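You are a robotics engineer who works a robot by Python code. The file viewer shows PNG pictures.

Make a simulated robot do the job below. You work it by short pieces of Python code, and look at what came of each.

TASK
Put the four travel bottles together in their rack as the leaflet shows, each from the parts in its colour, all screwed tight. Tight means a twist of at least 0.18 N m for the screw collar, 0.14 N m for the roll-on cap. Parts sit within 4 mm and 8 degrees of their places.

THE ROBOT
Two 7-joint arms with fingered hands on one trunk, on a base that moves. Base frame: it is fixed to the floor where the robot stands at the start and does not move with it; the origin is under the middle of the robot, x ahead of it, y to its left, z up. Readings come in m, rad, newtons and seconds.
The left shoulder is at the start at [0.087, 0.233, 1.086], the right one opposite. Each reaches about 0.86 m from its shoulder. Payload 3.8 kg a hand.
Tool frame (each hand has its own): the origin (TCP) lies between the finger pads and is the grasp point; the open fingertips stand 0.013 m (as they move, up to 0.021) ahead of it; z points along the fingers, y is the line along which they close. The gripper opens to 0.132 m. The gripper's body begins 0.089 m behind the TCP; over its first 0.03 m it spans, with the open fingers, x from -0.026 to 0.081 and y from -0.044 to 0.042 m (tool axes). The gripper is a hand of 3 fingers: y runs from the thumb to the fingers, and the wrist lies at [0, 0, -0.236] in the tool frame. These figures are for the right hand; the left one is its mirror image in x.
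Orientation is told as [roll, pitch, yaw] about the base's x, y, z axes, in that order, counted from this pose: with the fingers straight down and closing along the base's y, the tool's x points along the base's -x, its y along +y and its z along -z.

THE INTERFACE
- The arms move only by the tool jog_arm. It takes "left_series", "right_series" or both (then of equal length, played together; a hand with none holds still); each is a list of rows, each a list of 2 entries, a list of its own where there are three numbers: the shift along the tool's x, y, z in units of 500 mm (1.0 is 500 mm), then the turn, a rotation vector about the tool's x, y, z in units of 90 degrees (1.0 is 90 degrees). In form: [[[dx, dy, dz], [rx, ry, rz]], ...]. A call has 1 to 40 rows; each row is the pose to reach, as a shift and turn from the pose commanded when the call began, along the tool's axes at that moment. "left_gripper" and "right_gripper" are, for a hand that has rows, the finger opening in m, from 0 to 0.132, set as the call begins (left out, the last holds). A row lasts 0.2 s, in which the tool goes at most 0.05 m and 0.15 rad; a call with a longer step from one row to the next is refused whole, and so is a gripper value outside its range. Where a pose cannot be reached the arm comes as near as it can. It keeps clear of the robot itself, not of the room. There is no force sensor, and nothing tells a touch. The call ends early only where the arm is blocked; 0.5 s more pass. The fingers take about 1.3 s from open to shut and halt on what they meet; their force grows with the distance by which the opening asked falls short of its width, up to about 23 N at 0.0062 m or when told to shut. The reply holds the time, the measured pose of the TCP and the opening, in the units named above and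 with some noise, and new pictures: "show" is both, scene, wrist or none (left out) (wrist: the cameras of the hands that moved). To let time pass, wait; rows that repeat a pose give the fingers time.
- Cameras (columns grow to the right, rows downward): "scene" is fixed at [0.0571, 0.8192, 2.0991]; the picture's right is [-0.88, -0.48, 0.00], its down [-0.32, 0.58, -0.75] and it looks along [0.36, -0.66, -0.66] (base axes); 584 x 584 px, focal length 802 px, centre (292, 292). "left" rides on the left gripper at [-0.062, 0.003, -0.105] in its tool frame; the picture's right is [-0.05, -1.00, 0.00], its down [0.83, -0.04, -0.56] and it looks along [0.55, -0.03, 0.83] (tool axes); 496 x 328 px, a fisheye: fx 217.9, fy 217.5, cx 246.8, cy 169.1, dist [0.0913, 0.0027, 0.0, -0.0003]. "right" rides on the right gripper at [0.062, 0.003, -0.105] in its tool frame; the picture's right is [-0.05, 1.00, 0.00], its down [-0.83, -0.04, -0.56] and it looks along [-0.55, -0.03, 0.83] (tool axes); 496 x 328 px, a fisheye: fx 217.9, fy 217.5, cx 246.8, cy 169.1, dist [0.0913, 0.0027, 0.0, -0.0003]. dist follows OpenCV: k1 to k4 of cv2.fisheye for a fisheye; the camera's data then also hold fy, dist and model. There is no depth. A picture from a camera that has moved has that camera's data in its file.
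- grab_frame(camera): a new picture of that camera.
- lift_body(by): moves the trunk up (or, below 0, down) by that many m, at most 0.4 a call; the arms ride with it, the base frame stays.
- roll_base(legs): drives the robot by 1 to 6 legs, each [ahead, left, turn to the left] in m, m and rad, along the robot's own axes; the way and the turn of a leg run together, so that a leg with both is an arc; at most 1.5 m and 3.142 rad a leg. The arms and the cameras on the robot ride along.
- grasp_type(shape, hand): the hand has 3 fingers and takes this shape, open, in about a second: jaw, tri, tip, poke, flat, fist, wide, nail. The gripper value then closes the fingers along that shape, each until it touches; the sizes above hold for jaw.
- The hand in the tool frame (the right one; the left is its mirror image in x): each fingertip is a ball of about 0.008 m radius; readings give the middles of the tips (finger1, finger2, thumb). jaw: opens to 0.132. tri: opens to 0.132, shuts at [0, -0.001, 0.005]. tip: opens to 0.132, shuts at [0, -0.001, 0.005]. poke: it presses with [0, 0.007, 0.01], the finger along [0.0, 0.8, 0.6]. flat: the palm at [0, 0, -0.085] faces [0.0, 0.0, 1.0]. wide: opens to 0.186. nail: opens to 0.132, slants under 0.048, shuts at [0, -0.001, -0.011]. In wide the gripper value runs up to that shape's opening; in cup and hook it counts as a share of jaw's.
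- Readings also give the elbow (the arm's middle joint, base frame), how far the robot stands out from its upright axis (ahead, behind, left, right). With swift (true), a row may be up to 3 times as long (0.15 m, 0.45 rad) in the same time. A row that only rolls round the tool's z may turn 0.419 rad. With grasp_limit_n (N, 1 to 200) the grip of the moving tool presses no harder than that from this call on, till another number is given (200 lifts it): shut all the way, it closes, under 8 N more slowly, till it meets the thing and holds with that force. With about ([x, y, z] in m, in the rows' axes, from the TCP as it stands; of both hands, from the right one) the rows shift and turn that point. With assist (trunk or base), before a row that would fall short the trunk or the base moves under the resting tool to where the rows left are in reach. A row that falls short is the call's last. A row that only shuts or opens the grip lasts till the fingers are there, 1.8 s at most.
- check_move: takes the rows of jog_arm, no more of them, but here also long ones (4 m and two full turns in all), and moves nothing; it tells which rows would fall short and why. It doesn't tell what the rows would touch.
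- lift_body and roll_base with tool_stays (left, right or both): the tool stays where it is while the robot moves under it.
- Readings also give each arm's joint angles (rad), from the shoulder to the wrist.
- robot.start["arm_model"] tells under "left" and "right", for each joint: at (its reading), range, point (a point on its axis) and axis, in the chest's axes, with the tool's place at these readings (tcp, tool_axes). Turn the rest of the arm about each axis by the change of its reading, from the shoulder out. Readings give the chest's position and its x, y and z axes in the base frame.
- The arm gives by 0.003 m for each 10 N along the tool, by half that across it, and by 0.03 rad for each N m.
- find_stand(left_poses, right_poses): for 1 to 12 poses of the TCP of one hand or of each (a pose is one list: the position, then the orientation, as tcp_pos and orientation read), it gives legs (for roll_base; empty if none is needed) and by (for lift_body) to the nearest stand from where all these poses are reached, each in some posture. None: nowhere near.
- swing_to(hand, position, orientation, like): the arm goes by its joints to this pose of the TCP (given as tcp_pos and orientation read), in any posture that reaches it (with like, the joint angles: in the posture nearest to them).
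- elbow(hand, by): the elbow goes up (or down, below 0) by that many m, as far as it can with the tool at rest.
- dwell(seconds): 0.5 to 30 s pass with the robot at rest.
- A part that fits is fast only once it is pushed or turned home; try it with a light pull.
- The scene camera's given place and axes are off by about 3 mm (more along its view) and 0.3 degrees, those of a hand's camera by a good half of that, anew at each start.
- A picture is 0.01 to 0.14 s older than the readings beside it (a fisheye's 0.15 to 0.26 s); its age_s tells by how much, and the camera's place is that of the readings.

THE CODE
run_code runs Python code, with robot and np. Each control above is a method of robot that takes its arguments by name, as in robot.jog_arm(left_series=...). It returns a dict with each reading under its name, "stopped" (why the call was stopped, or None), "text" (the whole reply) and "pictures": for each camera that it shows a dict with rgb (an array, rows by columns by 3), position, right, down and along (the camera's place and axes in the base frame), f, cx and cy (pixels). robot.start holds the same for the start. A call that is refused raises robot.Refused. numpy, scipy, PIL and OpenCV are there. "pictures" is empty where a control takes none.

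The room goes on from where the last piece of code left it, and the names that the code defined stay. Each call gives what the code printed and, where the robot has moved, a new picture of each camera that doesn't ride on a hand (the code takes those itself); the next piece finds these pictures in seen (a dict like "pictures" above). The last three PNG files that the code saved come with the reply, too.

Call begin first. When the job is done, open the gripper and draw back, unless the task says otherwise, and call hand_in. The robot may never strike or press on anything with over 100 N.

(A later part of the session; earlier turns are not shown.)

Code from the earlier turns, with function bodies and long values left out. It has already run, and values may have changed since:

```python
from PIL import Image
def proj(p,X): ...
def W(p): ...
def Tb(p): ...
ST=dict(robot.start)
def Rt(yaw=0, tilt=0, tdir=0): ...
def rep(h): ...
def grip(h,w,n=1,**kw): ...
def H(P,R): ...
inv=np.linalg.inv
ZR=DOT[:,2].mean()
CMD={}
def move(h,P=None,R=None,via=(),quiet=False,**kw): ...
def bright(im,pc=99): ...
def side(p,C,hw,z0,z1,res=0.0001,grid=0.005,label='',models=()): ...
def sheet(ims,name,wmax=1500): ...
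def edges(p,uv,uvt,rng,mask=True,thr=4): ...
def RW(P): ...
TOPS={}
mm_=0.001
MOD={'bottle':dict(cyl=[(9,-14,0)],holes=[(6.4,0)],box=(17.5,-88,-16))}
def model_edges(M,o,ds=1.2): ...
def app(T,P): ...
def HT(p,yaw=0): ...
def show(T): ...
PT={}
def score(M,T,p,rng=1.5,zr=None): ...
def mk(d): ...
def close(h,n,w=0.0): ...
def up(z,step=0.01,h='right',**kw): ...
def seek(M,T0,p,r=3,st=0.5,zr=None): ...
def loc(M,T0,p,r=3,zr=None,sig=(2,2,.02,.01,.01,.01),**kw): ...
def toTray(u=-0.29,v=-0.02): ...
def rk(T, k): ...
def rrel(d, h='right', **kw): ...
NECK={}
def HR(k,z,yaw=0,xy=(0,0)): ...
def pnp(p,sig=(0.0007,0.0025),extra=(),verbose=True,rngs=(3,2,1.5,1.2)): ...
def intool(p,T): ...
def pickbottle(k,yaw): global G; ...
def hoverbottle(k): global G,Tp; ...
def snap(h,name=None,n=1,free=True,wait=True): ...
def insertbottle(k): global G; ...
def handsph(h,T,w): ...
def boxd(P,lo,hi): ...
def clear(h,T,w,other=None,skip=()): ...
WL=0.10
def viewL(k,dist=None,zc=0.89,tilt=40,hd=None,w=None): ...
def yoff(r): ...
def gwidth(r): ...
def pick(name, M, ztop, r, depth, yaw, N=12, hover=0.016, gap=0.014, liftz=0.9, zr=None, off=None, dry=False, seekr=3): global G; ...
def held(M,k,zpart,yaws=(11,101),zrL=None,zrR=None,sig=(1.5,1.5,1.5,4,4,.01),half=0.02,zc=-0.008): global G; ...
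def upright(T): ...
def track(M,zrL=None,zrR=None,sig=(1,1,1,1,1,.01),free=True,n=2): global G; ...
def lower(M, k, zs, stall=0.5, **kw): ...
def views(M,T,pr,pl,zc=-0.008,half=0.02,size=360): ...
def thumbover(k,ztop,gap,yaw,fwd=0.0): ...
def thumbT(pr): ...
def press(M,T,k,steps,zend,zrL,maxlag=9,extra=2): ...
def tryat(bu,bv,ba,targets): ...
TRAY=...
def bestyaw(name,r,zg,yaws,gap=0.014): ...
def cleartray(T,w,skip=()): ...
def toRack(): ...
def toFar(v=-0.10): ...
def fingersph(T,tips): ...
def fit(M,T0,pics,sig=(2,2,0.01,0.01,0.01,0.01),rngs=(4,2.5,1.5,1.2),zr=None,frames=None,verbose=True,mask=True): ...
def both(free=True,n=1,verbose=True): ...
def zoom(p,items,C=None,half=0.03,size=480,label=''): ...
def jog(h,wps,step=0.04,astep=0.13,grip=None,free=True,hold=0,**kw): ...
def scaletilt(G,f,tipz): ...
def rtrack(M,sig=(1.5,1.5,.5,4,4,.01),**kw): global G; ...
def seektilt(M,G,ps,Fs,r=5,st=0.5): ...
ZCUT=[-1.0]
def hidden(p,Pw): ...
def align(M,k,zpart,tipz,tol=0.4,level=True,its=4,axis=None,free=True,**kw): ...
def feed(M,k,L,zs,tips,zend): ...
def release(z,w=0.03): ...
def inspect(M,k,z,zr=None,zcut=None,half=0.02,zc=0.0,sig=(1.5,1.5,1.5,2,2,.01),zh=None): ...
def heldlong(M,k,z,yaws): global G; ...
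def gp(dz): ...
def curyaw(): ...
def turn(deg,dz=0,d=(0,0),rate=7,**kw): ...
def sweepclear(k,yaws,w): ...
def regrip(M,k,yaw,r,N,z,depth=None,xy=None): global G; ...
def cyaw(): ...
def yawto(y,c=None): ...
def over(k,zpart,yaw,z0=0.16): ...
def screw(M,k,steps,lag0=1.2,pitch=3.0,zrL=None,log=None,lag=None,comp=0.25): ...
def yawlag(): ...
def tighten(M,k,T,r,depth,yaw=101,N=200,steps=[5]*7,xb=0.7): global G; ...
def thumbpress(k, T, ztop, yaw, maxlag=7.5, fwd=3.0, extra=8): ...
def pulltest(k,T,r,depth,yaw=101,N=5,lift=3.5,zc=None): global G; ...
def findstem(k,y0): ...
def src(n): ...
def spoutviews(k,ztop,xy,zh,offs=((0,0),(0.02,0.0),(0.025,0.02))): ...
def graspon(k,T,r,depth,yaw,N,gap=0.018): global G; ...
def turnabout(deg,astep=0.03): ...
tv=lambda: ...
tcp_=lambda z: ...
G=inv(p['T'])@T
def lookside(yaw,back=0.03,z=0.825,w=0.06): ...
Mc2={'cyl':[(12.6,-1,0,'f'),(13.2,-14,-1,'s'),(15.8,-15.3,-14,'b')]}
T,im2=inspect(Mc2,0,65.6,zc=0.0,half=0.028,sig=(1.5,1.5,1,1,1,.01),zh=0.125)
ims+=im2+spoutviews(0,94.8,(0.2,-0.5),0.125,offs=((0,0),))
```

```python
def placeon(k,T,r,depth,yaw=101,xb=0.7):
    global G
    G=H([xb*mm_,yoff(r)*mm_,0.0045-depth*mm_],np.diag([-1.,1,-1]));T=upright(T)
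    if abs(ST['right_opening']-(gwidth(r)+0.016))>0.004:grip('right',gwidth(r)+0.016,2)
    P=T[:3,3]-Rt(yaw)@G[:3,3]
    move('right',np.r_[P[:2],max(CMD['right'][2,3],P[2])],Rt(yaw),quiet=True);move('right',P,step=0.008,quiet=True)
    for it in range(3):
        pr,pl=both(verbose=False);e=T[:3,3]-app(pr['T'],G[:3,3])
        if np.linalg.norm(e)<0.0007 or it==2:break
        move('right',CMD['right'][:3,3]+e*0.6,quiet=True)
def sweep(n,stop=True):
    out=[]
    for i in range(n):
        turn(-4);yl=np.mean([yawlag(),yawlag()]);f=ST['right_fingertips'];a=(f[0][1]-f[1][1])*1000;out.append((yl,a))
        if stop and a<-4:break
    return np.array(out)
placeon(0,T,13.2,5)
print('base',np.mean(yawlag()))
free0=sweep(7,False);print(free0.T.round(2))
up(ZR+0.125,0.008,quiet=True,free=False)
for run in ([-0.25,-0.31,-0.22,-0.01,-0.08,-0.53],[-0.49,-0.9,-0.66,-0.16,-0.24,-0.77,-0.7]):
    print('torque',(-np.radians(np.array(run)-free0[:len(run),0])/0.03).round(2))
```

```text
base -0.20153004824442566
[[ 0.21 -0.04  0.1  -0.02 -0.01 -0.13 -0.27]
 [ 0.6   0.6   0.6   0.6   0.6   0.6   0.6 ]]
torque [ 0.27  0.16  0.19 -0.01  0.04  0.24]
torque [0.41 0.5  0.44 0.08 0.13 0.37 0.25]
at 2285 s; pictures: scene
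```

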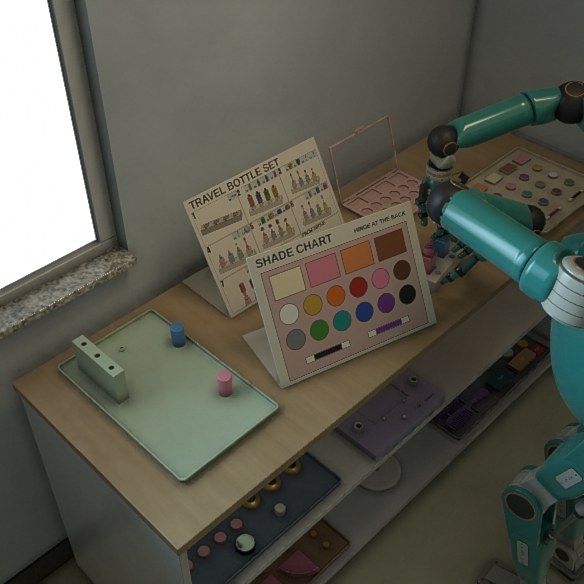

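```python
move('right',RW([0,1.5*0.078,0.14]),Rt(101),quiet=True)
move('right',RW([0,0.5*0.078,0.14]),Rt(101),quiet=True)
viewL(1)
NECK[1]=HR(1,61.7,0,(0,-0.7))
T,ims=inspect(Mc2,1,65.6,zc=0.0,half=0.028,sig=(1.5,1.5,1,1,1,.01),zh=0.13)
for y in (101,70):
    R=Rt(y);print(y,clear('right',H(T[:3,3]-R@[0,yoff(13.2)*mm_,-0.0005],R),gwidth(13.2)+0.016,(CMD['left'],WL),skip=[1]))
placeon(1,T,13.2,5);free1=sweep(6,False)
for rep_ in range(2):
    placeon(1,T,13.2,5);close('right',200);o_=sweep(6)
    print('torque',(-np.radians(o_[:,0]-free1[:len(o_),0])/0.03).round(2),'asym',o_[:,1].round(1))
    grip('right',gwidth(13.2)+0.016,4)
up(ZR+0.13,0.008,quiet=True,free=False)
T,im2=inspect(Mc2,1,65.6,zc=0.008,half=0.034,sig=(1.5,1.5,1,1,1,.01),zh=0.13)
sheet(ims+im2,'a.png')
```

```text
fit d [ 1.26 -0.02 -0.13 -0.43  1.5   0.  ] n [62, 77] med 0.25
inspect xyz [ 1.26 -0.72 65.47] tilt [1.5  0.43] yaw -0.0
101 {'table': 89, 'chart': 117, 'rack': 51, 'b0': 42, 'b2': 41, 'b3': 91, 'hand': 27}
70 {'table': 89, 'chart': 117, 'rack': 51, 'b0': 24, 'b2': 37, 'b3': 91, 'hand': 38}
open 0.018 [[0.0119, 0.0164, 0.0046], [-0.0125, 0.017, 0.0059], [-0.0002, -0.0158, 0.0027]]
torque [0.12 0.23 0.37 0.19 0.29 0.08] asym [ 0.1 -0.7 -0.7 -2.  -3.  -4. ]
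open 0.0181 [[0.0118, 0.0171, 0.0049], [-0.0114, 0.0175, 0.0047], [0.0, -0.0158, 0.0039]]
torque [ 0.13  0.3   0.35  0.2  -0.05  0.11] asym [-0.4 -0.4 -0.4 -2.  -2.2 -4.5]
fit d [ 0.67  0.14 -0.03 -0.07  1.67  0.  ] n [76, 79] med 0.29
inspect xyz [ 0.67 -0.56 65.57] tilt [1.67 0.07] yaw -0.0
at 2340 s; pictures: scene, a.png
```

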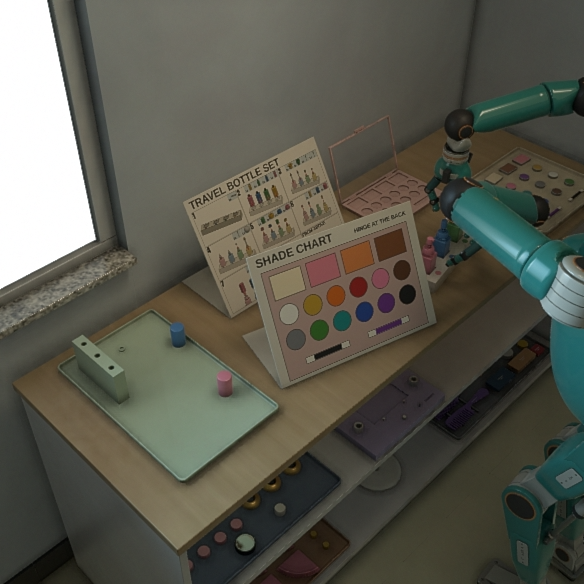

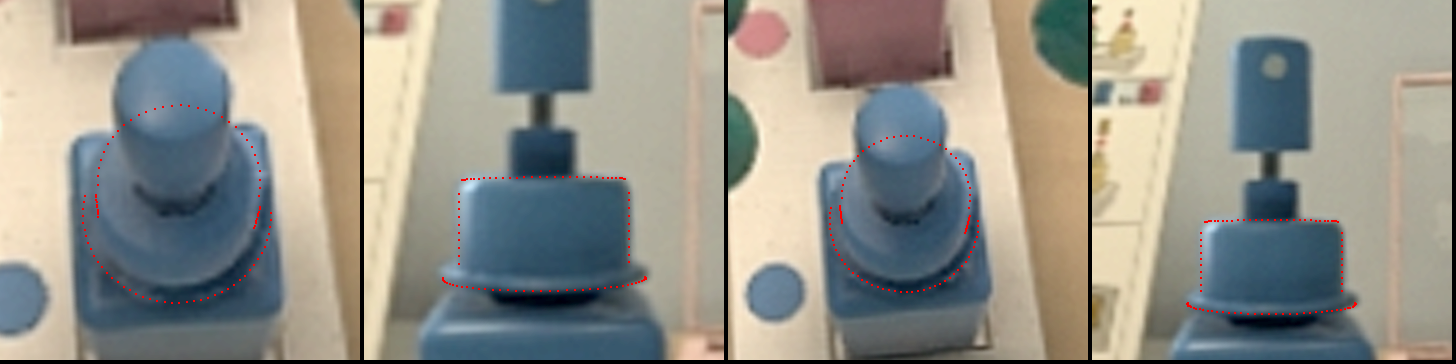

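```python
bestyaw('Opink',15.8,0.831-0.01+0.0045,range(-90,91,30))
bestyaw('Oblue',15.8,0.835-0.01+0.0045,range(-90,91,30))
up(0.99,0.03,quiet=True);yawto(0);toTray()
MOD['op']={'cyl':[(15.2,-0.8,0,'f'),(15.8,-47.5,-0.8,'sb')]};M=MOD['op']
cb=Tb(PT['Opink'][:3,3])
move('right',W([cb[0],cb[1],0.92]),Rt(0),grip=gwidth(15.8)+0.016,quiet=True)
move('right',W([cb[0]-0.03,cb[1],0.865]),Rt(0),quiet=True)
p=snap('right',n=3);T=loc(M,HT([cb[0],cb[1],0.831]),p,r=4);print(show(T))
sheet([zoom(p,[(M,T)],T[:3,3]-[0,0,0.022],0.04,480),side(p,Tb(T[:3,3]),0.025,0.76,0.86,0.0002)],'a.png')
```

```text
Opink -90 {'rim': 27, 'chart': 81, 'Oblue': 107}
Opink -60 {'rim': 25, 'chart': 61, 'Oblue': 113}
Opink -30 {'rim': 18, 'chart': 41, 'Oblue': 135}
Opink 0 {'rim': 17, 'chart': 44, 'stand': 146}
Opink 30 {'rim': 18, 'chart': 56, 'Oblue': 135}
Opink 60 {'rim': 25, 'chart': 30, 'Oblue': 112}
Opink 90 {'rim': 27, 'chart': 29, 'Oblue': 106}
Oblue -90 {'rim': 21, 'sill': 107, 'Opink': 108}
Oblue -60 {'rim': 20, 'sill': 108, 'chart': 113}
Oblue -30 {'rim': 20, 'chart': 113, 'stand': 115}
Oblue 0 {'rim': 20, 'chart': 110, 'stand': 113}
Oblue 30 {'rim': 20, 'chart': 107, 'stand': 115}
Oblue 60 {'rim': 20, 'chart': 108, 'Opink': 111}
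Oblue 90 {'rim': 21, 'sill': 105, 'Opink': 110}
base [-0.294 -0.026  0.002]
fit d [-0.47  0.34  0.    0.    0.    0.  ] n [124] med 0.31
[ 222.13 -309.35  831.  ] tilt(u,v) [ 0. -0.] yaw 0.0
at 2364 s; pictures: scene, a.png
```

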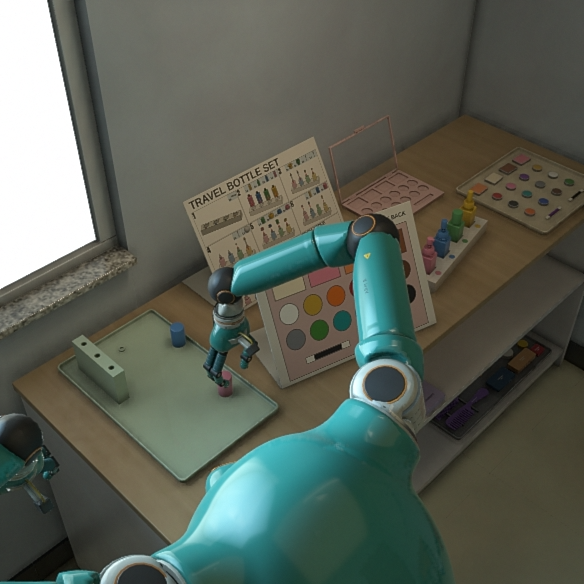

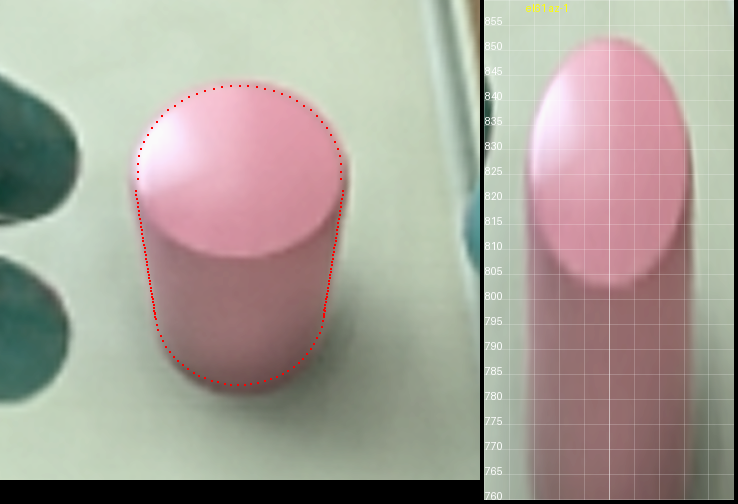

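```python
pics=[p];cb=Tb(T[:3,3])
Tt=H(W([cb[0]-0.045,cb[1],0.85]),Rt(0,30,0));print(cleartray(Tt,0.06))
move('right',Tt[:3,3]+[0,0,0.02],Tt[:3,:3],grip=0.06,quiet=True);move('right',Tt[:3,3],quiet=True);pics.append(snap('right',n=3))
move('right',W([cb[0],cb[1],0.88]),Rt(-60),quiet=True);move('right',W([cb[0],cb[1],0.855]),quiet=True);pics.append(snap('right',n=3))
def sizefit(pics,c,rs,hs,ch=0.8):
    res=[]
    for r_ in rs:
        for h_ in hs:
            Mx={'cyl':[(r_-0.6,-ch,0,'f'),(r_,-h_,-ch,'sb')]}
            T=fit(Mx,HT([c[0],c[1],0.7835+h_*mm_]),pics,sig=(2,2,.5,.01,.01,.01),rngs=(2.5,1.5,1.2),verbose=False);es=[]
            for p in pics:
                P,Tn=model_edges(Mx,app(inv(T),p['position']));uv=proj(p,app(T,P));m,n,ok,b=edges(p,uv,proj(p,app(T,P+Tn*0.0003)),2.0,True);es+=list(np.minimum(abs(((uv-m)*n).sum(1))[ok],1))
            res.append((round(np.mean(es),3),r_,h_,show(T)))
    for x in sorted(res)[:5]:print(x)
sizefit(pics,cb,(15.8,16.1,16.4,16.7),(46,47,48,49))
sheet([side(pics[1],cb,0.025,0.77,0.845,0.00016)],'a.png')
```

```text
{'Opink': 33, 'rim': 41, 'chart': 43}
(np.float64(0.416), 16.4, 49, '[ 221.38 -309.47  832.8 ] tilt(u,v) [ 0. -0.] yaw -0.0')
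(np.float64(0.426), 16.4, 48, '[ 221.43 -309.56  832.1 ] tilt(u,v) [ 0. -0.] yaw 0.0')
(np.float64(0.436), 16.1, 49, '[ 221.23 -309.61  832.9 ] tilt(u,v) [ 0. -0.] yaw -0.0')
(np.float64(0.453), 16.4, 46, '[ 221.39 -309.49  830.04] tilt(u,v) [ 0. -0.] yaw -0.0')
(np.float64(0.454), 16.1, 46, '[ 221.21 -309.54  829.82] tilt(u,v) [ 0. -0.] yaw 0.0')
at 2370 s; pictures: scene, a.png
```

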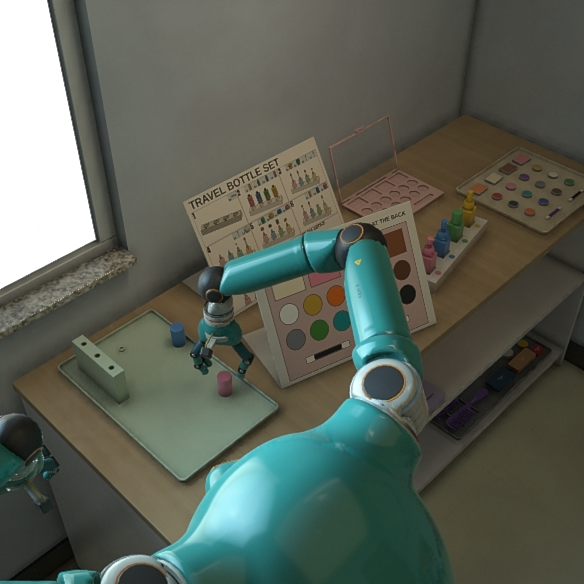

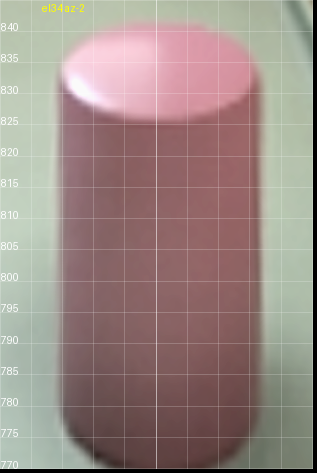

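```python
MOD['op']={'cyl':[(15.7,-0.8,0,'f'),(16.25,-48.5,-0.8,'sb')]};M=MOD['op']
PT['Opink']=HT([0.2214,-0.3095,0.832])
up(0.88,0.02,quiet=True)
ims=pick('Opink',M,0.832,16.25,11,0,N=10,liftz=None,gap=0.014)
p,T=rtrack(M,sig=(1.5,1.5,.5,3,3,.01));print(show(T))
sheet(ims+[zoom(p,[(M,T)],T[:3,3]-[0,0,0.02],0.04,360)],'a.png')
```

```text
fit d [ 0.49  0.03 -0.   -0.   -0.    0.  ] n [137] med 0.31
[ 221.89 -309.47  832.  ] tilt(u,v) [-0.  0.] yaw 0.0
before [ 0.1   1.1  -2.93]
at grasp [-0.73  1.03 -6.63]
open 0.0231 [[0.0115, 0.0192, 0.0059], [-0.0123, 0.0182, 0.0054], [-0.0003, -0.0204, 0.0042]]
held [-0.67  0.81 -6.63] 0.0228
G [-0.78  0.94 -7.11] axis [-0.3  0.1] [[0.0115, 0.0192, 0.0059], [-0.0123, 0.0182, 0.0054], [-0.0003, -0.0204, 0.0042]]
[ 221.8  -310.32  844.27] tilt(u,v) [0.41 0.14] yaw -0.0
at 2381 s; pictures: scene, a.png
```

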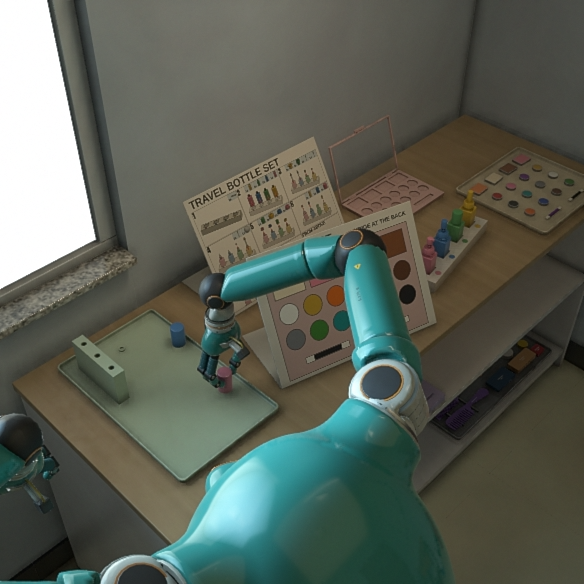

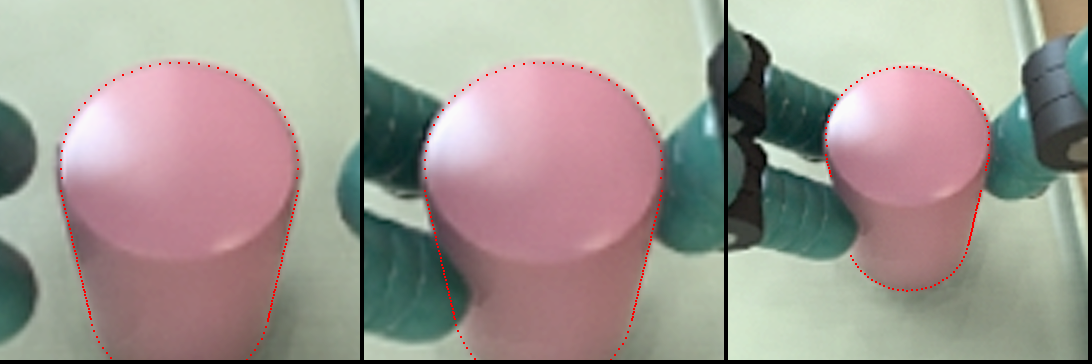

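```python
TRAY.pop('Opink')
up(0.99,0.025,quiet=True);toRack()
NECK[0]=HR(0,61.7,0,(-0.25,-0.8))
for y in (101,60):
    R=Rt(y);print(y,[clear('right',H(HR(0,z)[:3,3]-R@G[:3,3],R),0.024,(CMD['left'],WL),skip=[0]) for z in (185,155,100)])
over(0,95+48.5+12,101);viewL(0)
pr,pl=both(n=3,verbose=False)
sheet([Image.fromarray(bright(pl['rgb'])),Image.fromarray(bright(pr['rgb']))],'a.png')
```

```text
base [-0.359 -0.91   0.002]
101 [{'table': 202, 'chart': 57, 'rack': 164, 'b1': 80, 'b2': 150, 'b3': 212, 'hand': 143}, {'table': 172, 'chart': 47, 'rack': 134, 'b1': 58, 'b2': 135, 'b3': 204, 'hand': 140}, {'table': 117, 'chart': 41, 'rack': 79, 'b1': 43, 'b2': 121, 'b3': 169, 'hand': 140}]
60 [{'table': 202, 'chart': 48, 'rack': 164, 'b1': 79, 'b2': 149, 'b3': 208, 'hand': 117}, {'table': 172, 'chart': 45, 'rack': 134, 'b1': 56, 'b2': 133, 'b3': 196, 'hand': 123}, {'table': 117, 'chart': 42, 'rack': 79, 'b1': 32, 'b2': 110, 'b3': 173, 'hand': 129}]
at 2405 s; pictures: scene, a.png
```

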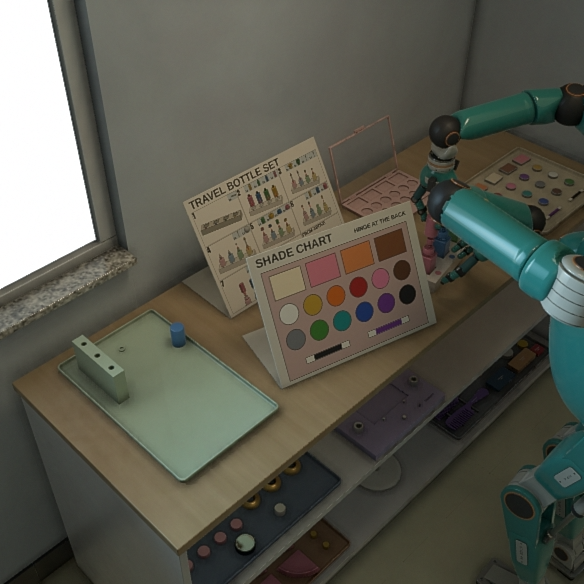

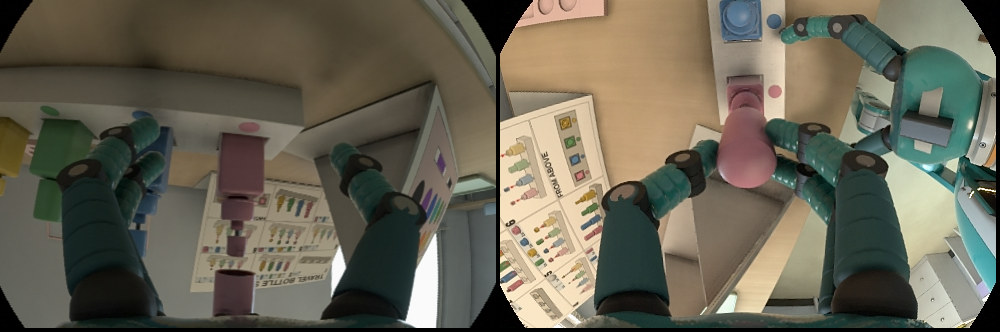

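```python
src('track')
Mh={'cyl':[(13.2,-14,-1,'s'),(15.8,-15.3,-14,'b'),(7.4,13,28,'s')]}
Tn=fit(Mh,HR(0,65.6,0,(-0.25,-0.8)),[pr,pl],sig=(.7,.7,.3,.3,.3,.01),rngs=(2,1.5,1.2,1));print('collar',rk(Tn,0))
ims=[zoom(q,[(Mh,Tn)],Tn[:3,3],0.028,360) for q in (pr,pl)]
ims+=held(M,0,95+48.5+5,yaws=(60,101),sig=(1.5,1.5,1.5,2,2,.01),zrL=(-49,-20),half=0.035,zc=-0.035)
sheet(ims,'a.png')
```

```text
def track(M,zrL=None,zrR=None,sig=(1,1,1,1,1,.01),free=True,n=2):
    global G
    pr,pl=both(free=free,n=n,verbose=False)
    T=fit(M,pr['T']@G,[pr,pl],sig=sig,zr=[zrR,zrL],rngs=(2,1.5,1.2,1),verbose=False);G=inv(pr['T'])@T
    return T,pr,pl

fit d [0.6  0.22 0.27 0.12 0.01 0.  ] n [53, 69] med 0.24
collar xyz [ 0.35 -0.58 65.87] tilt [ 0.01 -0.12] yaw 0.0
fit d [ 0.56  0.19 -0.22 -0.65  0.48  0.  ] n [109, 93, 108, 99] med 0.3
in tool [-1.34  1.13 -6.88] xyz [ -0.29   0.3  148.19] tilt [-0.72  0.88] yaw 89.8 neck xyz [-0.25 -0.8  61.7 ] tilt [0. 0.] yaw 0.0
at 2409 s; pictures: scene, a.png
```

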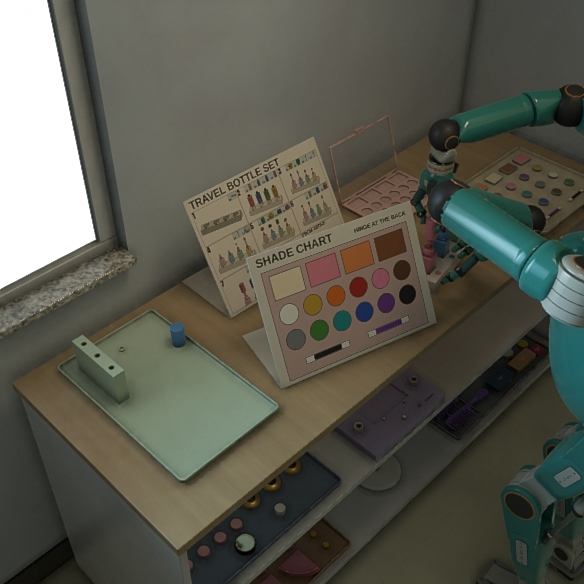

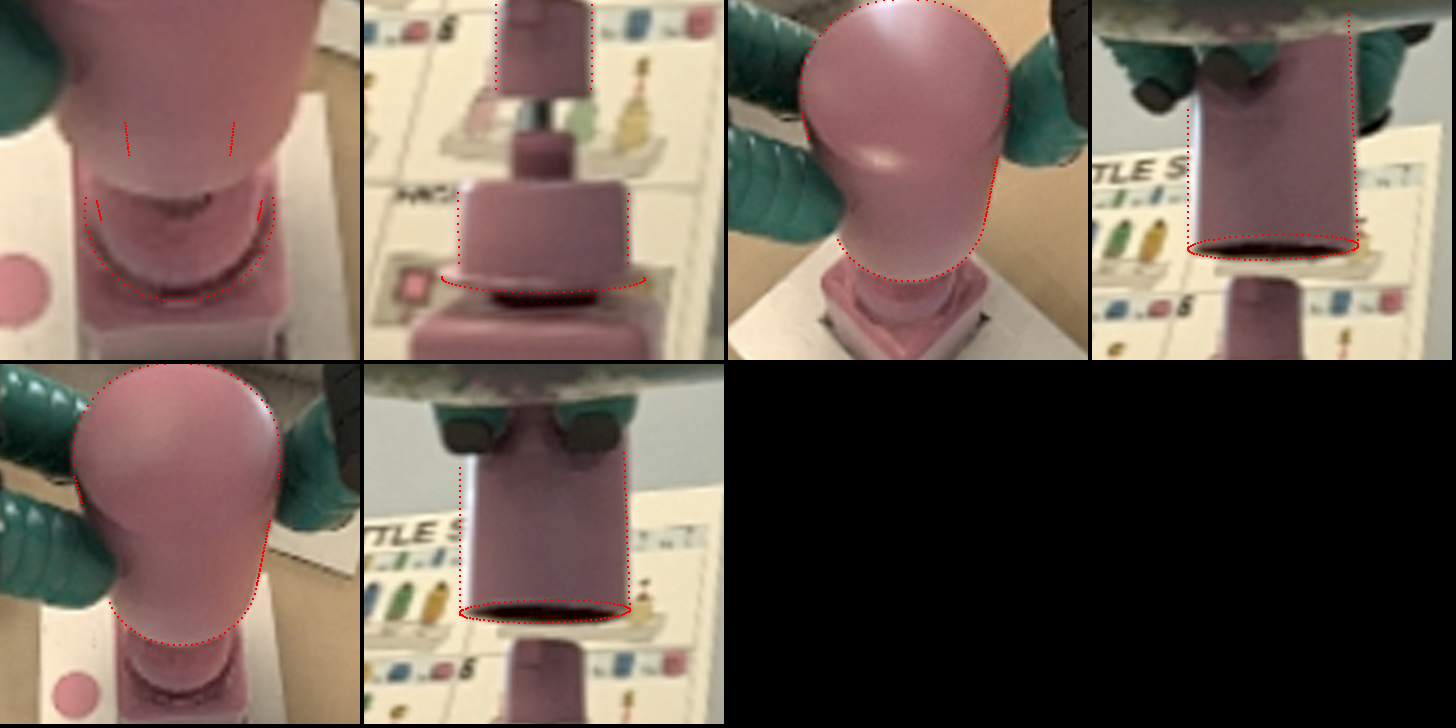

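```python
NECK[0]=HR(0,61.7,0,(0.1,-0.65));sg=(.6,.6,.6,.4,.4,.01);kw=dict(sig=sg,zrL=(-49,-20))
T,pr,pl=align(M,0,95+48.5+2.5,-48.5,its=5,tol=0.45,**kw)
T,pr,pl=lower(M,0,[4,5,6,6,6],stall=0.5,**kw)
T,pr,pl=align(M,0,65.7+48.5+2.5,-48.5,its=5,tol=0.35,**kw)
sheet(views(M,T,pr,pl,-0.04,0.035),'a.png')
```

```text
align tip err [0.13 0.2 ] tilt 1.2 z 148.34 lag 0.0
align tip err [-0.16 -0.17] tilt 0.72 z 145.41 lag 0.1
-4 xyz [ -0.15  -1.43 142.31] tilt [ 0.16 -0.8 ] yaw 89.8 G [-0.9  1.1 -7.3] lag -0.0 -0.3
-5 xyz [  0.15  -1.62 136.62] tilt [ 0.6  -1.13] yaw 89.7 G [-0.5  1.  -7. ] lag -0.4 0.1
-6 xyz [  0.02  -2.4  130.98] tilt [ 0.48 -0.96] yaw 89.7 G [-0.3  1.1 -6.3] lag 0.6 1.2
-6 xyz [ -0.26  -2.53 124.26] tilt [ 0.22 -0.82] yaw 89.8 G [-0.1  1.3 -6.9] lag -0.7 -1.1
-6 xyz [  0.36  -2.52 119.27] tilt [ 0.38 -0.56] yaw 89.7 G [-0.   1.2 -6.8] lag 0.4 -0.0
align tip err [-0.23 -1.32] tilt 0.63 z 119.26 lag 0.2
align tip err [-0.23 -0.43] tilt 0.19 z 116.41 lag 0.1
align tip err [-0.16 -0.57] tilt 0.14 z 116.38 lag 0.0
align tip err [-0.17 -0.54] tilt 0.16 z 116.4 lag 0.1
align tip err [0.61 0.85] tilt 0.43 z 116.87 lag 0.1
at 2422 s; pictures: scene, a.png
```

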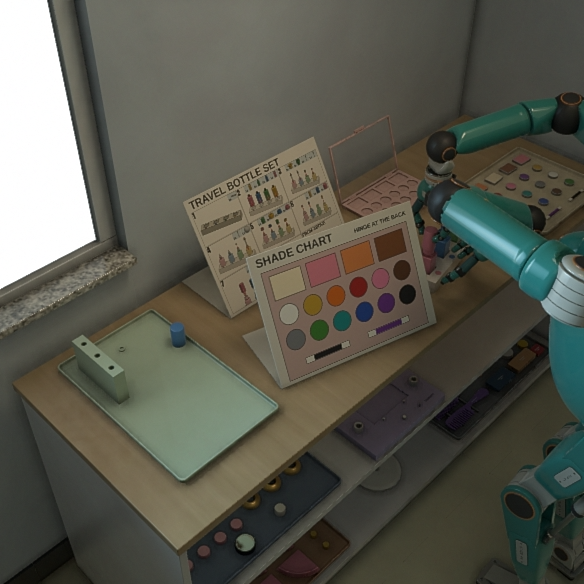

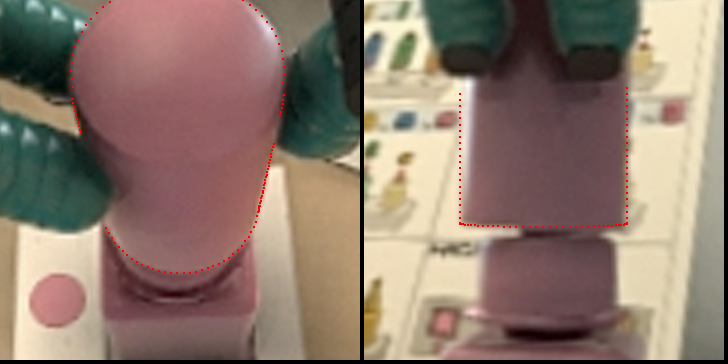

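```python
T,pr,pl=align(M,0,65.7+48.5+2.2,-48.5,its=6,tol=0.45,**kw)
ims=views(M,T,pr,pl,-0.04,0.035)
T,pr,pl=lower(M,0,[2,2,2,2,2,2,2,2,2],stall=0.3,**kw)
c_=Tb(NECK[0][:3,3])
sheet(ims+views(M,T,pr,pl,-0.04,0.035)+[side(pl,c_,0.025,0.85,0.90,0.00014)],'a.png')
```

```text
align tip err [0.75 0.83] tilt 0.59 z 117.05 lag 0.0
align tip err [0.29 0.62] tilt 0.3 z 116.83 lag 0.0
align tip err [0.24 0.6 ] tilt 0.37 z 116.83 lag 0.0
align tip err [-0.33 -0.02] tilt 0.42 z 116.91 lag 0.1
-2 xyz [ -0.49  -0.29 114.43] tilt [-0.24  0.46] yaw 89.7 G [-1.1  1.7 -7.2] lag -0.3 -0.4
-2 xyz [ -0.36  -0.25 112.21] tilt [-0.11  0.48] yaw 89.7 G [-1.1  1.6 -7.4] lag -0.7 -1.7
-2 xyz [ -0.57  -0.38 110.66] tilt [-0.24  0.42] yaw 89.7 G [-1.   1.7 -7.6] lag -0.4 -1.3
-2 xyz [ -0.38  -0.18 109.15] tilt [-0.24  0.42] yaw 89.7 G [-1.1  1.7 -7.4] lag 0.3 -0.1
-2 xyz [ -0.57  -0.05 107.02] tilt [-0.36  0.42] yaw 89.7 G [-1.2  1.7 -7.2] lag 0.3 1.3
-2 xyz [ -0.63  -0.38 105.05] tilt [-0.44  0.23] yaw 89.7 G [-1.   1.7 -7.6] lag -0.0 -0.1
-2 xyz [ -0.7   -0.03 102.87] tilt [-0.36  0.28] yaw 89.7 G [-1.1  1.7 -7.3] lag 0.1 -0.2
-2 xyz [ -0.66  -0.38 101.42] tilt [-0.24  0.74] yaw 89.7 G [-0.8  1.7 -7.9] lag 0.0 -0.8
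-2 xyz [ -0.63   0.05 101.42] tilt [-0.44  1.19] yaw 89.7 G [-0.8  1.7 -8.2] lag 1.7 0.7
stalled
at 2434 s; pictures: scene, a.png
```

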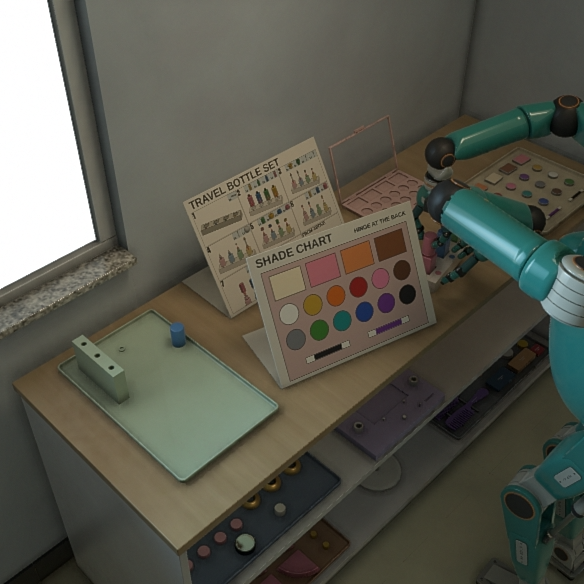

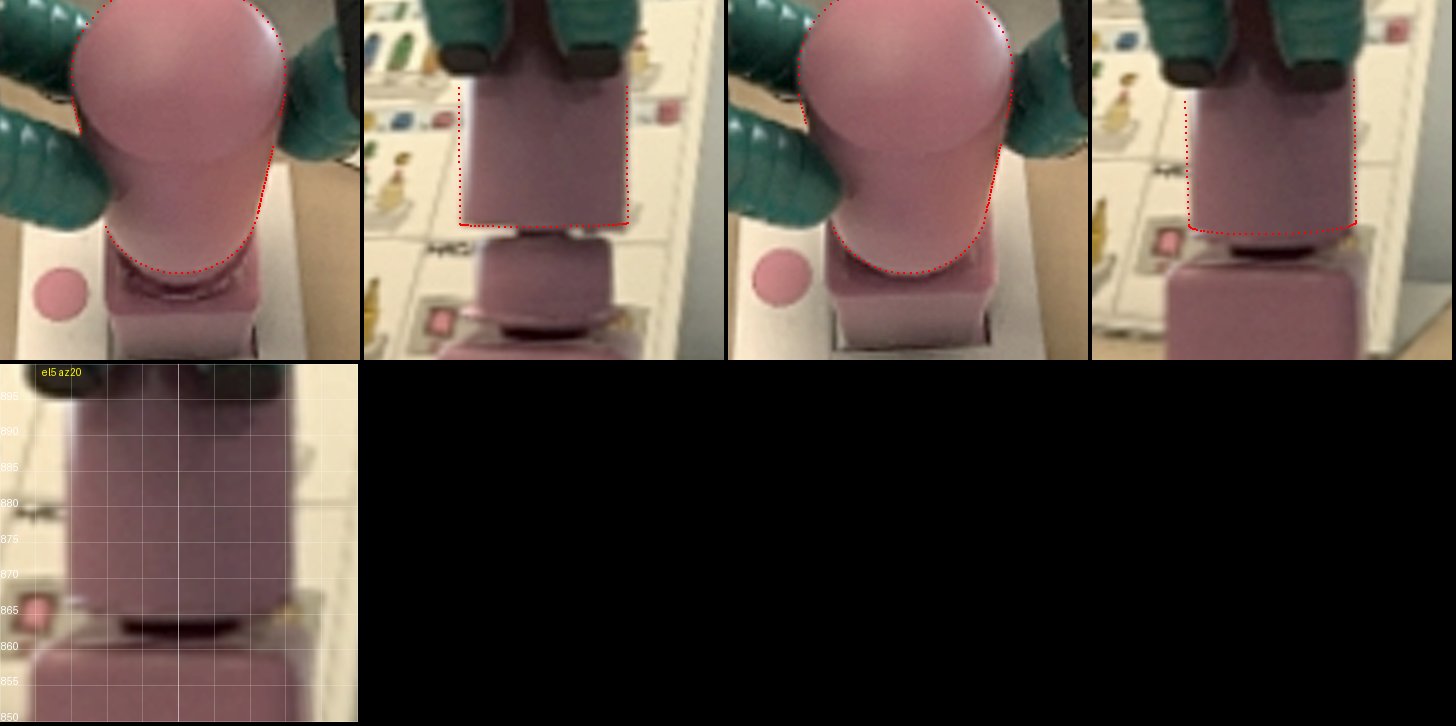

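```python
rrel([0,0,1.5],step=0.0015,free=False,quiet=True)
release(0.135,w=0.045)
T,ims=inspect(M,0,101,zc=-0.025,half=0.036,sig=(1.5,1.5,1.5,2,2,.01))
pr,pl=both(n=3,verbose=False);s0=side(pl,c_,0.025,0.855,0.925,0.00016)
ims+=thumbpress(0,T,T[2,3]*1000-ZR*1000,90,maxlag=9.5,fwd=3)
T,im2=inspect(M,0,100.5,zc=-0.025,half=0.036,sig=(1.5,1.5,1.5,2,2,.01),zh=0.135)
pr,pl=both(n=3,verbose=False)
sheet(ims+im2+[s0,side(pl,c_,0.025,0.855,0.925,0.00016)],'a.png')
```

```text
fit d [-0.33  0.49  0.34 -0.53  0.03 -0.  ] n [149, 89] med 0.24
inspect xyz [ -0.23  -0.16 101.34] tilt [0.03 0.53] yaw -0.0
clear {'table': 137, 'chart': 48, 'rack': 99, 'b1': 55, 'b2': 136, 'b3': 183, 'hand': 29}
lag, nail height [(2.5, 104.0), (4.3, 103.9), (6.2, 103.8), (8.0, 103.8), (9.8, 103.6)]
fit d [ 0.22 -0.16 -1.37  0.26  0.03  0.  ] n [121, 90] med 0.19
inspect xyz [-0.01 -0.32 99.13] tilt [ 0.03 -0.26] yaw 0.0
at 2453 s; pictures: scene, a.png
```

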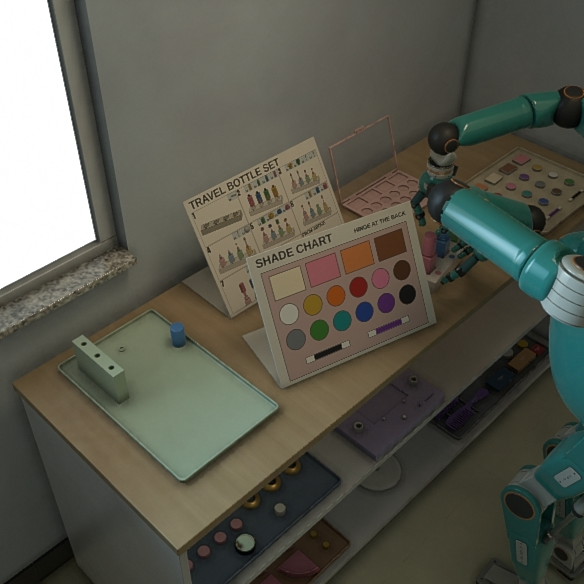

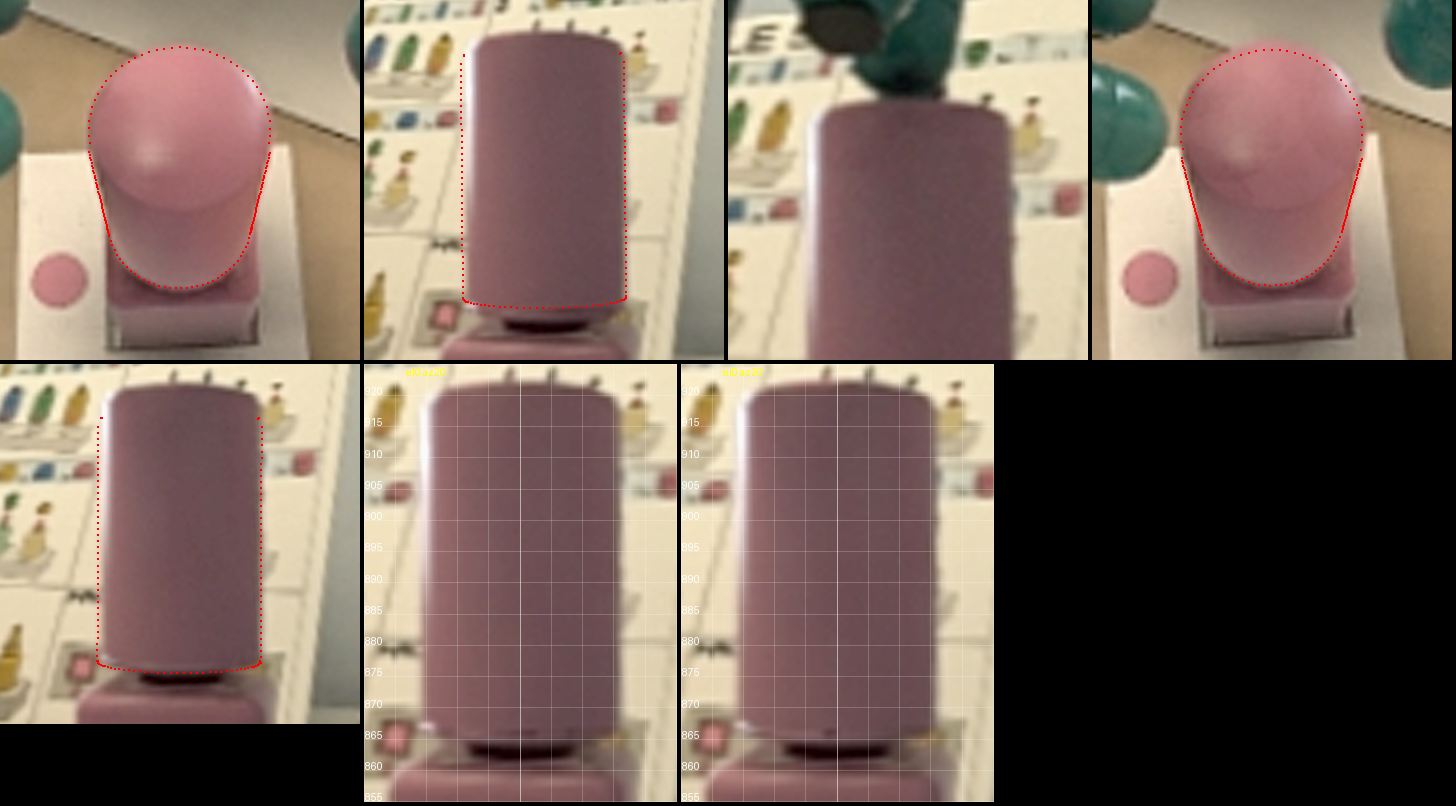

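```python
MOD['op']={'cyl':[(15.2,-1.5,0,'f'),(16.0,-52,-1.5,'s')]};M=MOD['op'];TOPS[0]=0.105
Tp=HR(0,104,0,(-0.1,-0.3))
ims=pulltest(0,Tp,16.0,depth=12,N=5)
sheet(ims,'a.png')
```

```text
open 0.0244 [[0.012, 0.0193, 0.0048], [-0.0128, 0.0201, 0.0065], [-0.0005, -0.0227, 0.0037]]
at 2466 s; pictures: scene, a.png
```

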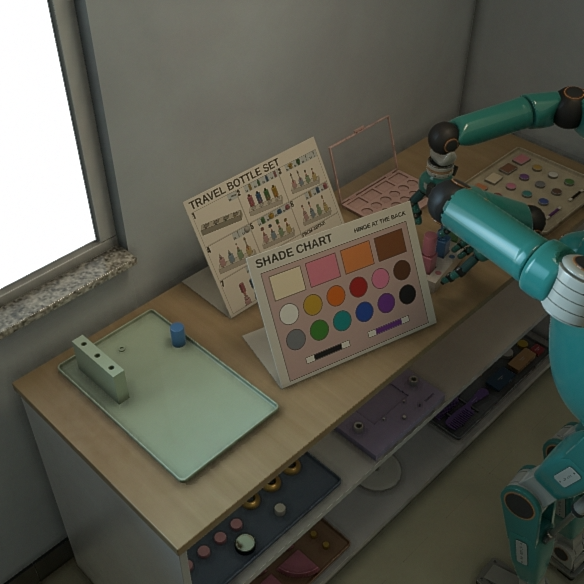

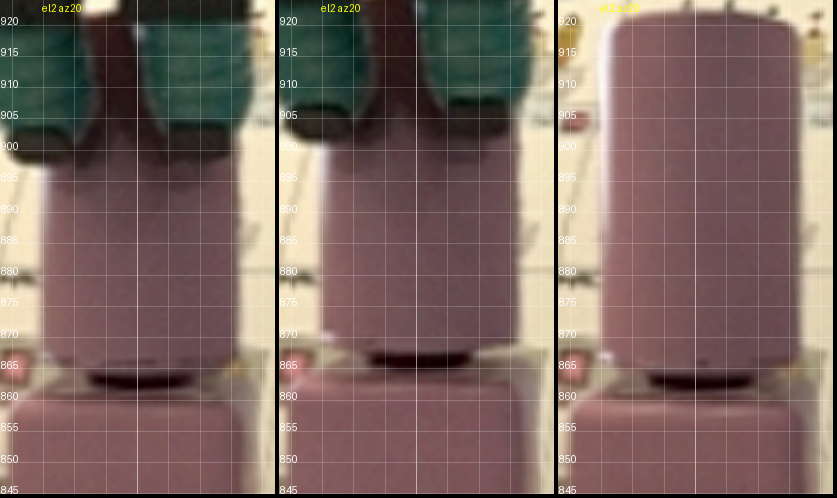

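```python
Mbx={'cyl':[],'box':MOD['bottle']['box']}
def bottlepose(k,pr,pl):
    ZCUT[0]=ZR+0.002
    T=fit(Mbx,HR(k,61.7),[pr,pl],sig=(1.5,1.5,1.5,1.5,1.5,4),rngs=(2.5,1.5,1.2,1));print('bottle',k,rk(T,k))
    ims=[zoom(q,[(Mbx,T)],HR(k,35)[:3,3],0.045,360) for q in (pr,pl)];ZCUT[0]=-1;return T,ims
pr,pl=both(n=3,verbose=False);Tb0,ims=bottlepose(0,pr,pl)
graspon(0,Tp,16.0,12,98,4);turnabout(3.5);grip('right',gwidth(16)+0.022,3);up(ZR+0.14,0.008,quiet=True,free=False)
pr,pl=both(n=3,verbose=False);Tb0,im2=bottlepose(0,pr,pl)
sheet(ims+im2,'a.png')
```

```text
fit d [-0.58 -1.33  0.92 -0.61  1.2   0.64] n [49, 44] med 0.16
bottle 0 xyz [-0.58 -1.33 62.62] tilt [1.19 0.61] yaw 0.6
open 0.0221 [[0.012, 0.0205, 0.0053], [-0.0116, 0.0198, 0.0059], [-0.0006, -0.0209, 0.0051]]
fit d [-0.28 -0.54  1.04 -0.42  1.47  3.93] n [45, 46] med 0.27
bottle 0 xyz [-0.28 -0.54 62.74] tilt [1.46 0.47] yaw 3.9
at 2476 s; pictures: scene, a.png
```

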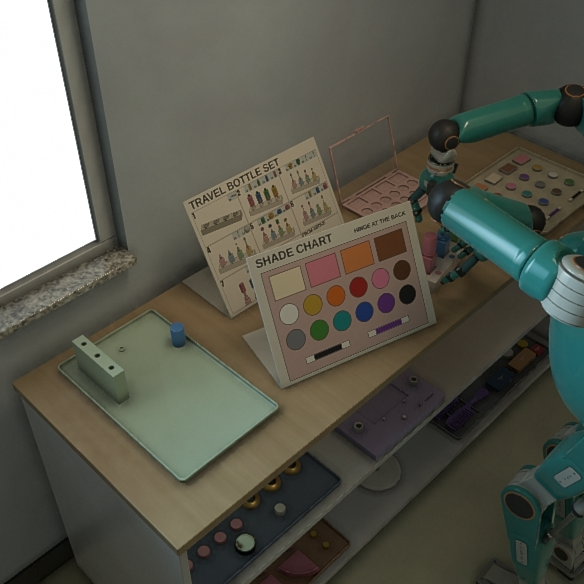

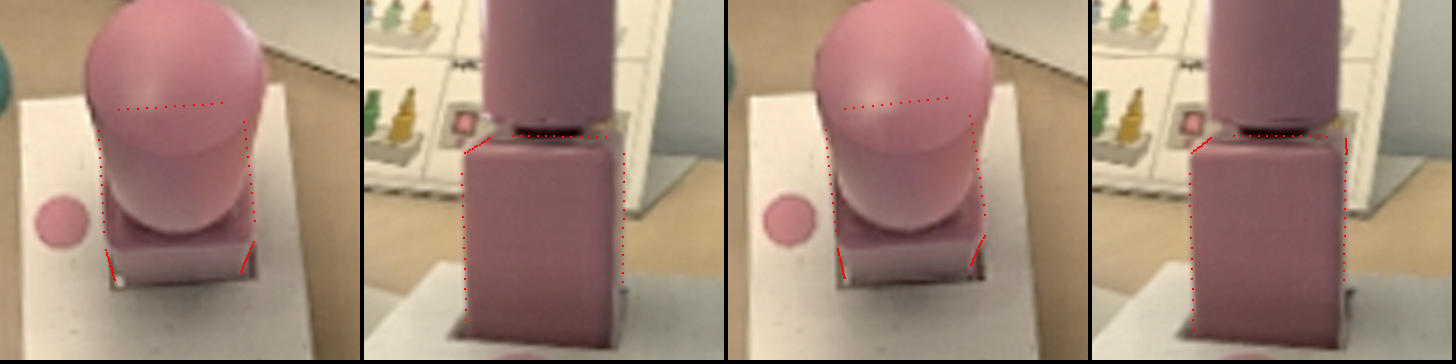

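```python
up(0.99,0.03,quiet=True);yawto(0);toFar();rep('right')
MOD['ob']={'cyl':[(15.0,-1.0,0,'f'),(16.0,-56,-1.0,'sb')]};M=MOD['ob']
cb=Tb(PT['Oblue'][:3,3]);TRAY['Oblue']=(16,0.841)
move('right',W([cb[0]-0.05,cb[1]+0.03,0.98]),Rt(20),grip=gwidth(16)+0.016,quiet=True)
Tt=H(W([cb[0]-0.03,cb[1],0.875]),Rt(0));print(cleartray(Tt,0.04))
move('right',Tt[:3,3]+[0,0,0.04],Rt(0),quiet=True);move('right',Tt[:3,3])
p=snap('right',n=3);T=loc(M,HT([cb[0],cb[1],0.8395]),p,r=5);print(show(T))
sheet([zoom(p,[(M,T)],T[:3,3]-[0,0,0.022],0.045,480)],'a.png')
```

```text
base [-0.288 -0.104  1.038]
right T [0.1196 0.1188 1.0301] rpy [-0.1  0.2 59.3] open 0.0509 q [2.019, 1.408, -1.614, 2.07, 1.906, -1.422, -0.543] elb [ 0.237 -0.154  1.301]
{'Oblue': 25, 'rim': 65, 'chart': 81}
right T [ 0.3794 -0.3325  0.8747] rpy [ 0.   0.2 -0.1] open 0.0457 q [1.719, 2.334, -2.197, 1.616, 1.894, -1.026, -1.086] elb [ 0.138 -0.427  1.261]
fit d [ 0.4  -0.12 -0.    0.   -0.   -0.  ] n [135] med 0.17
[ 409.05 -332.57  839.5 ] tilt(u,v) [-0. -0.] yaw -0.0
at 2504 s; pictures: scene, a.png
```

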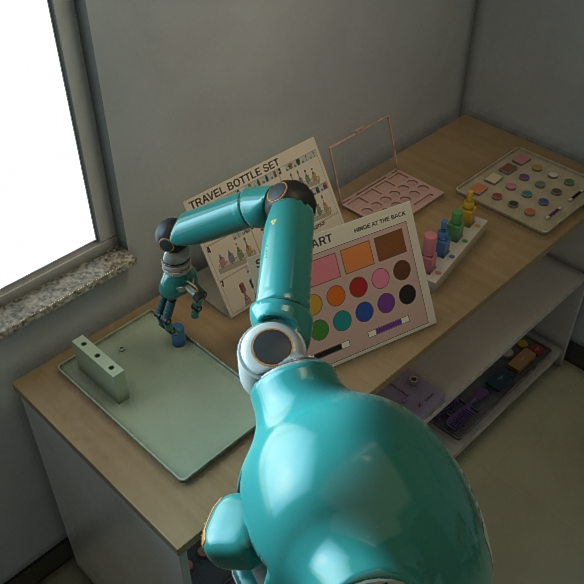

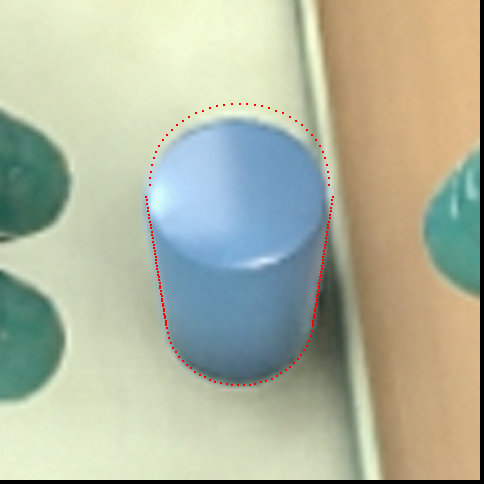

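```python
cb=Tb(T[:3,3]);pics=[p]
move('right',W([cb[0],cb[1],0.868]),Rt(0),quiet=True);pics.append(snap('right',n=3))
sizefit(pics,cb,(15.6,15.9,16.2),(50,51,52,53,54),ch=1.0)
MOD['ob']={'cyl':[(15.2,-1.0,0,'f'),(15.9,-52,-1.0,'sb')]};M=MOD['ob'];PT['Oblue']=HT([cb[0],cb[1],0.8355])
ims=pick('Oblue',M,0.8355,15.9,12,0,N=10,liftz=None,gap=0.014)
p,T=rtrack(M,sig=(1.5,1.5,.5,3,3,.01));print(show(T))
sheet(ims+[zoom(p,[(M,T)],T[:3,3]-[0,0,0.02],0.04,360)],'a.png')
```

```text
(np.float64(0.293), 15.9, 51, '[ 408.95 -332.36  834.89] tilt(u,v) [0. 0.] yaw 0.0')
(np.float64(0.302), 16.2, 51, '[ 409.55 -332.39  833.92] tilt(u,v) [-0.  0.] yaw -0.0')
(np.float64(0.303), 15.9, 52, '[ 408.98 -332.35  835.29] tilt(u,v) [-0.  0.] yaw 0.0')
(np.float64(0.309), 16.2, 50, '[ 409.52 -332.4   833.44] tilt(u,v) [0. 0.] yaw -0.0')
(np.float64(0.314), 15.9, 50, '[ 408.91 -332.37  834.46] tilt(u,v) [0. 0.] yaw 0.0')
fit d [ 0.36 -0.04  0.   -0.   -0.   -0.  ] n [153] med 0.23
[ 409.41 -332.11  835.5 ] tilt(u,v) [-0.  0.] yaw -0.0
before [ 0.13  1.09 -3.9 ]
at grasp [ 0.37  1.17 -7.18]
open 0.0241 [[0.0119, 0.021, 0.0052], [-0.0114, 0.0213, 0.0048], [0.0004, -0.02, 0.0039]]
held [ 0.61  1.81 -7.18] 0.0239
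G [ 0.62  2.59 -7.1 ] axis [-0.2  1.1] [[0.0119, 0.021, 0.0052], [-0.0114, 0.0213, 0.0048], [0.0004, -0.02, 0.0039]]
[ 409.34 -330.22  846.75] tilt(u,v) [-0.09  0.96] yaw -0.0
at 2514 s; pictures: scene, a.png
```

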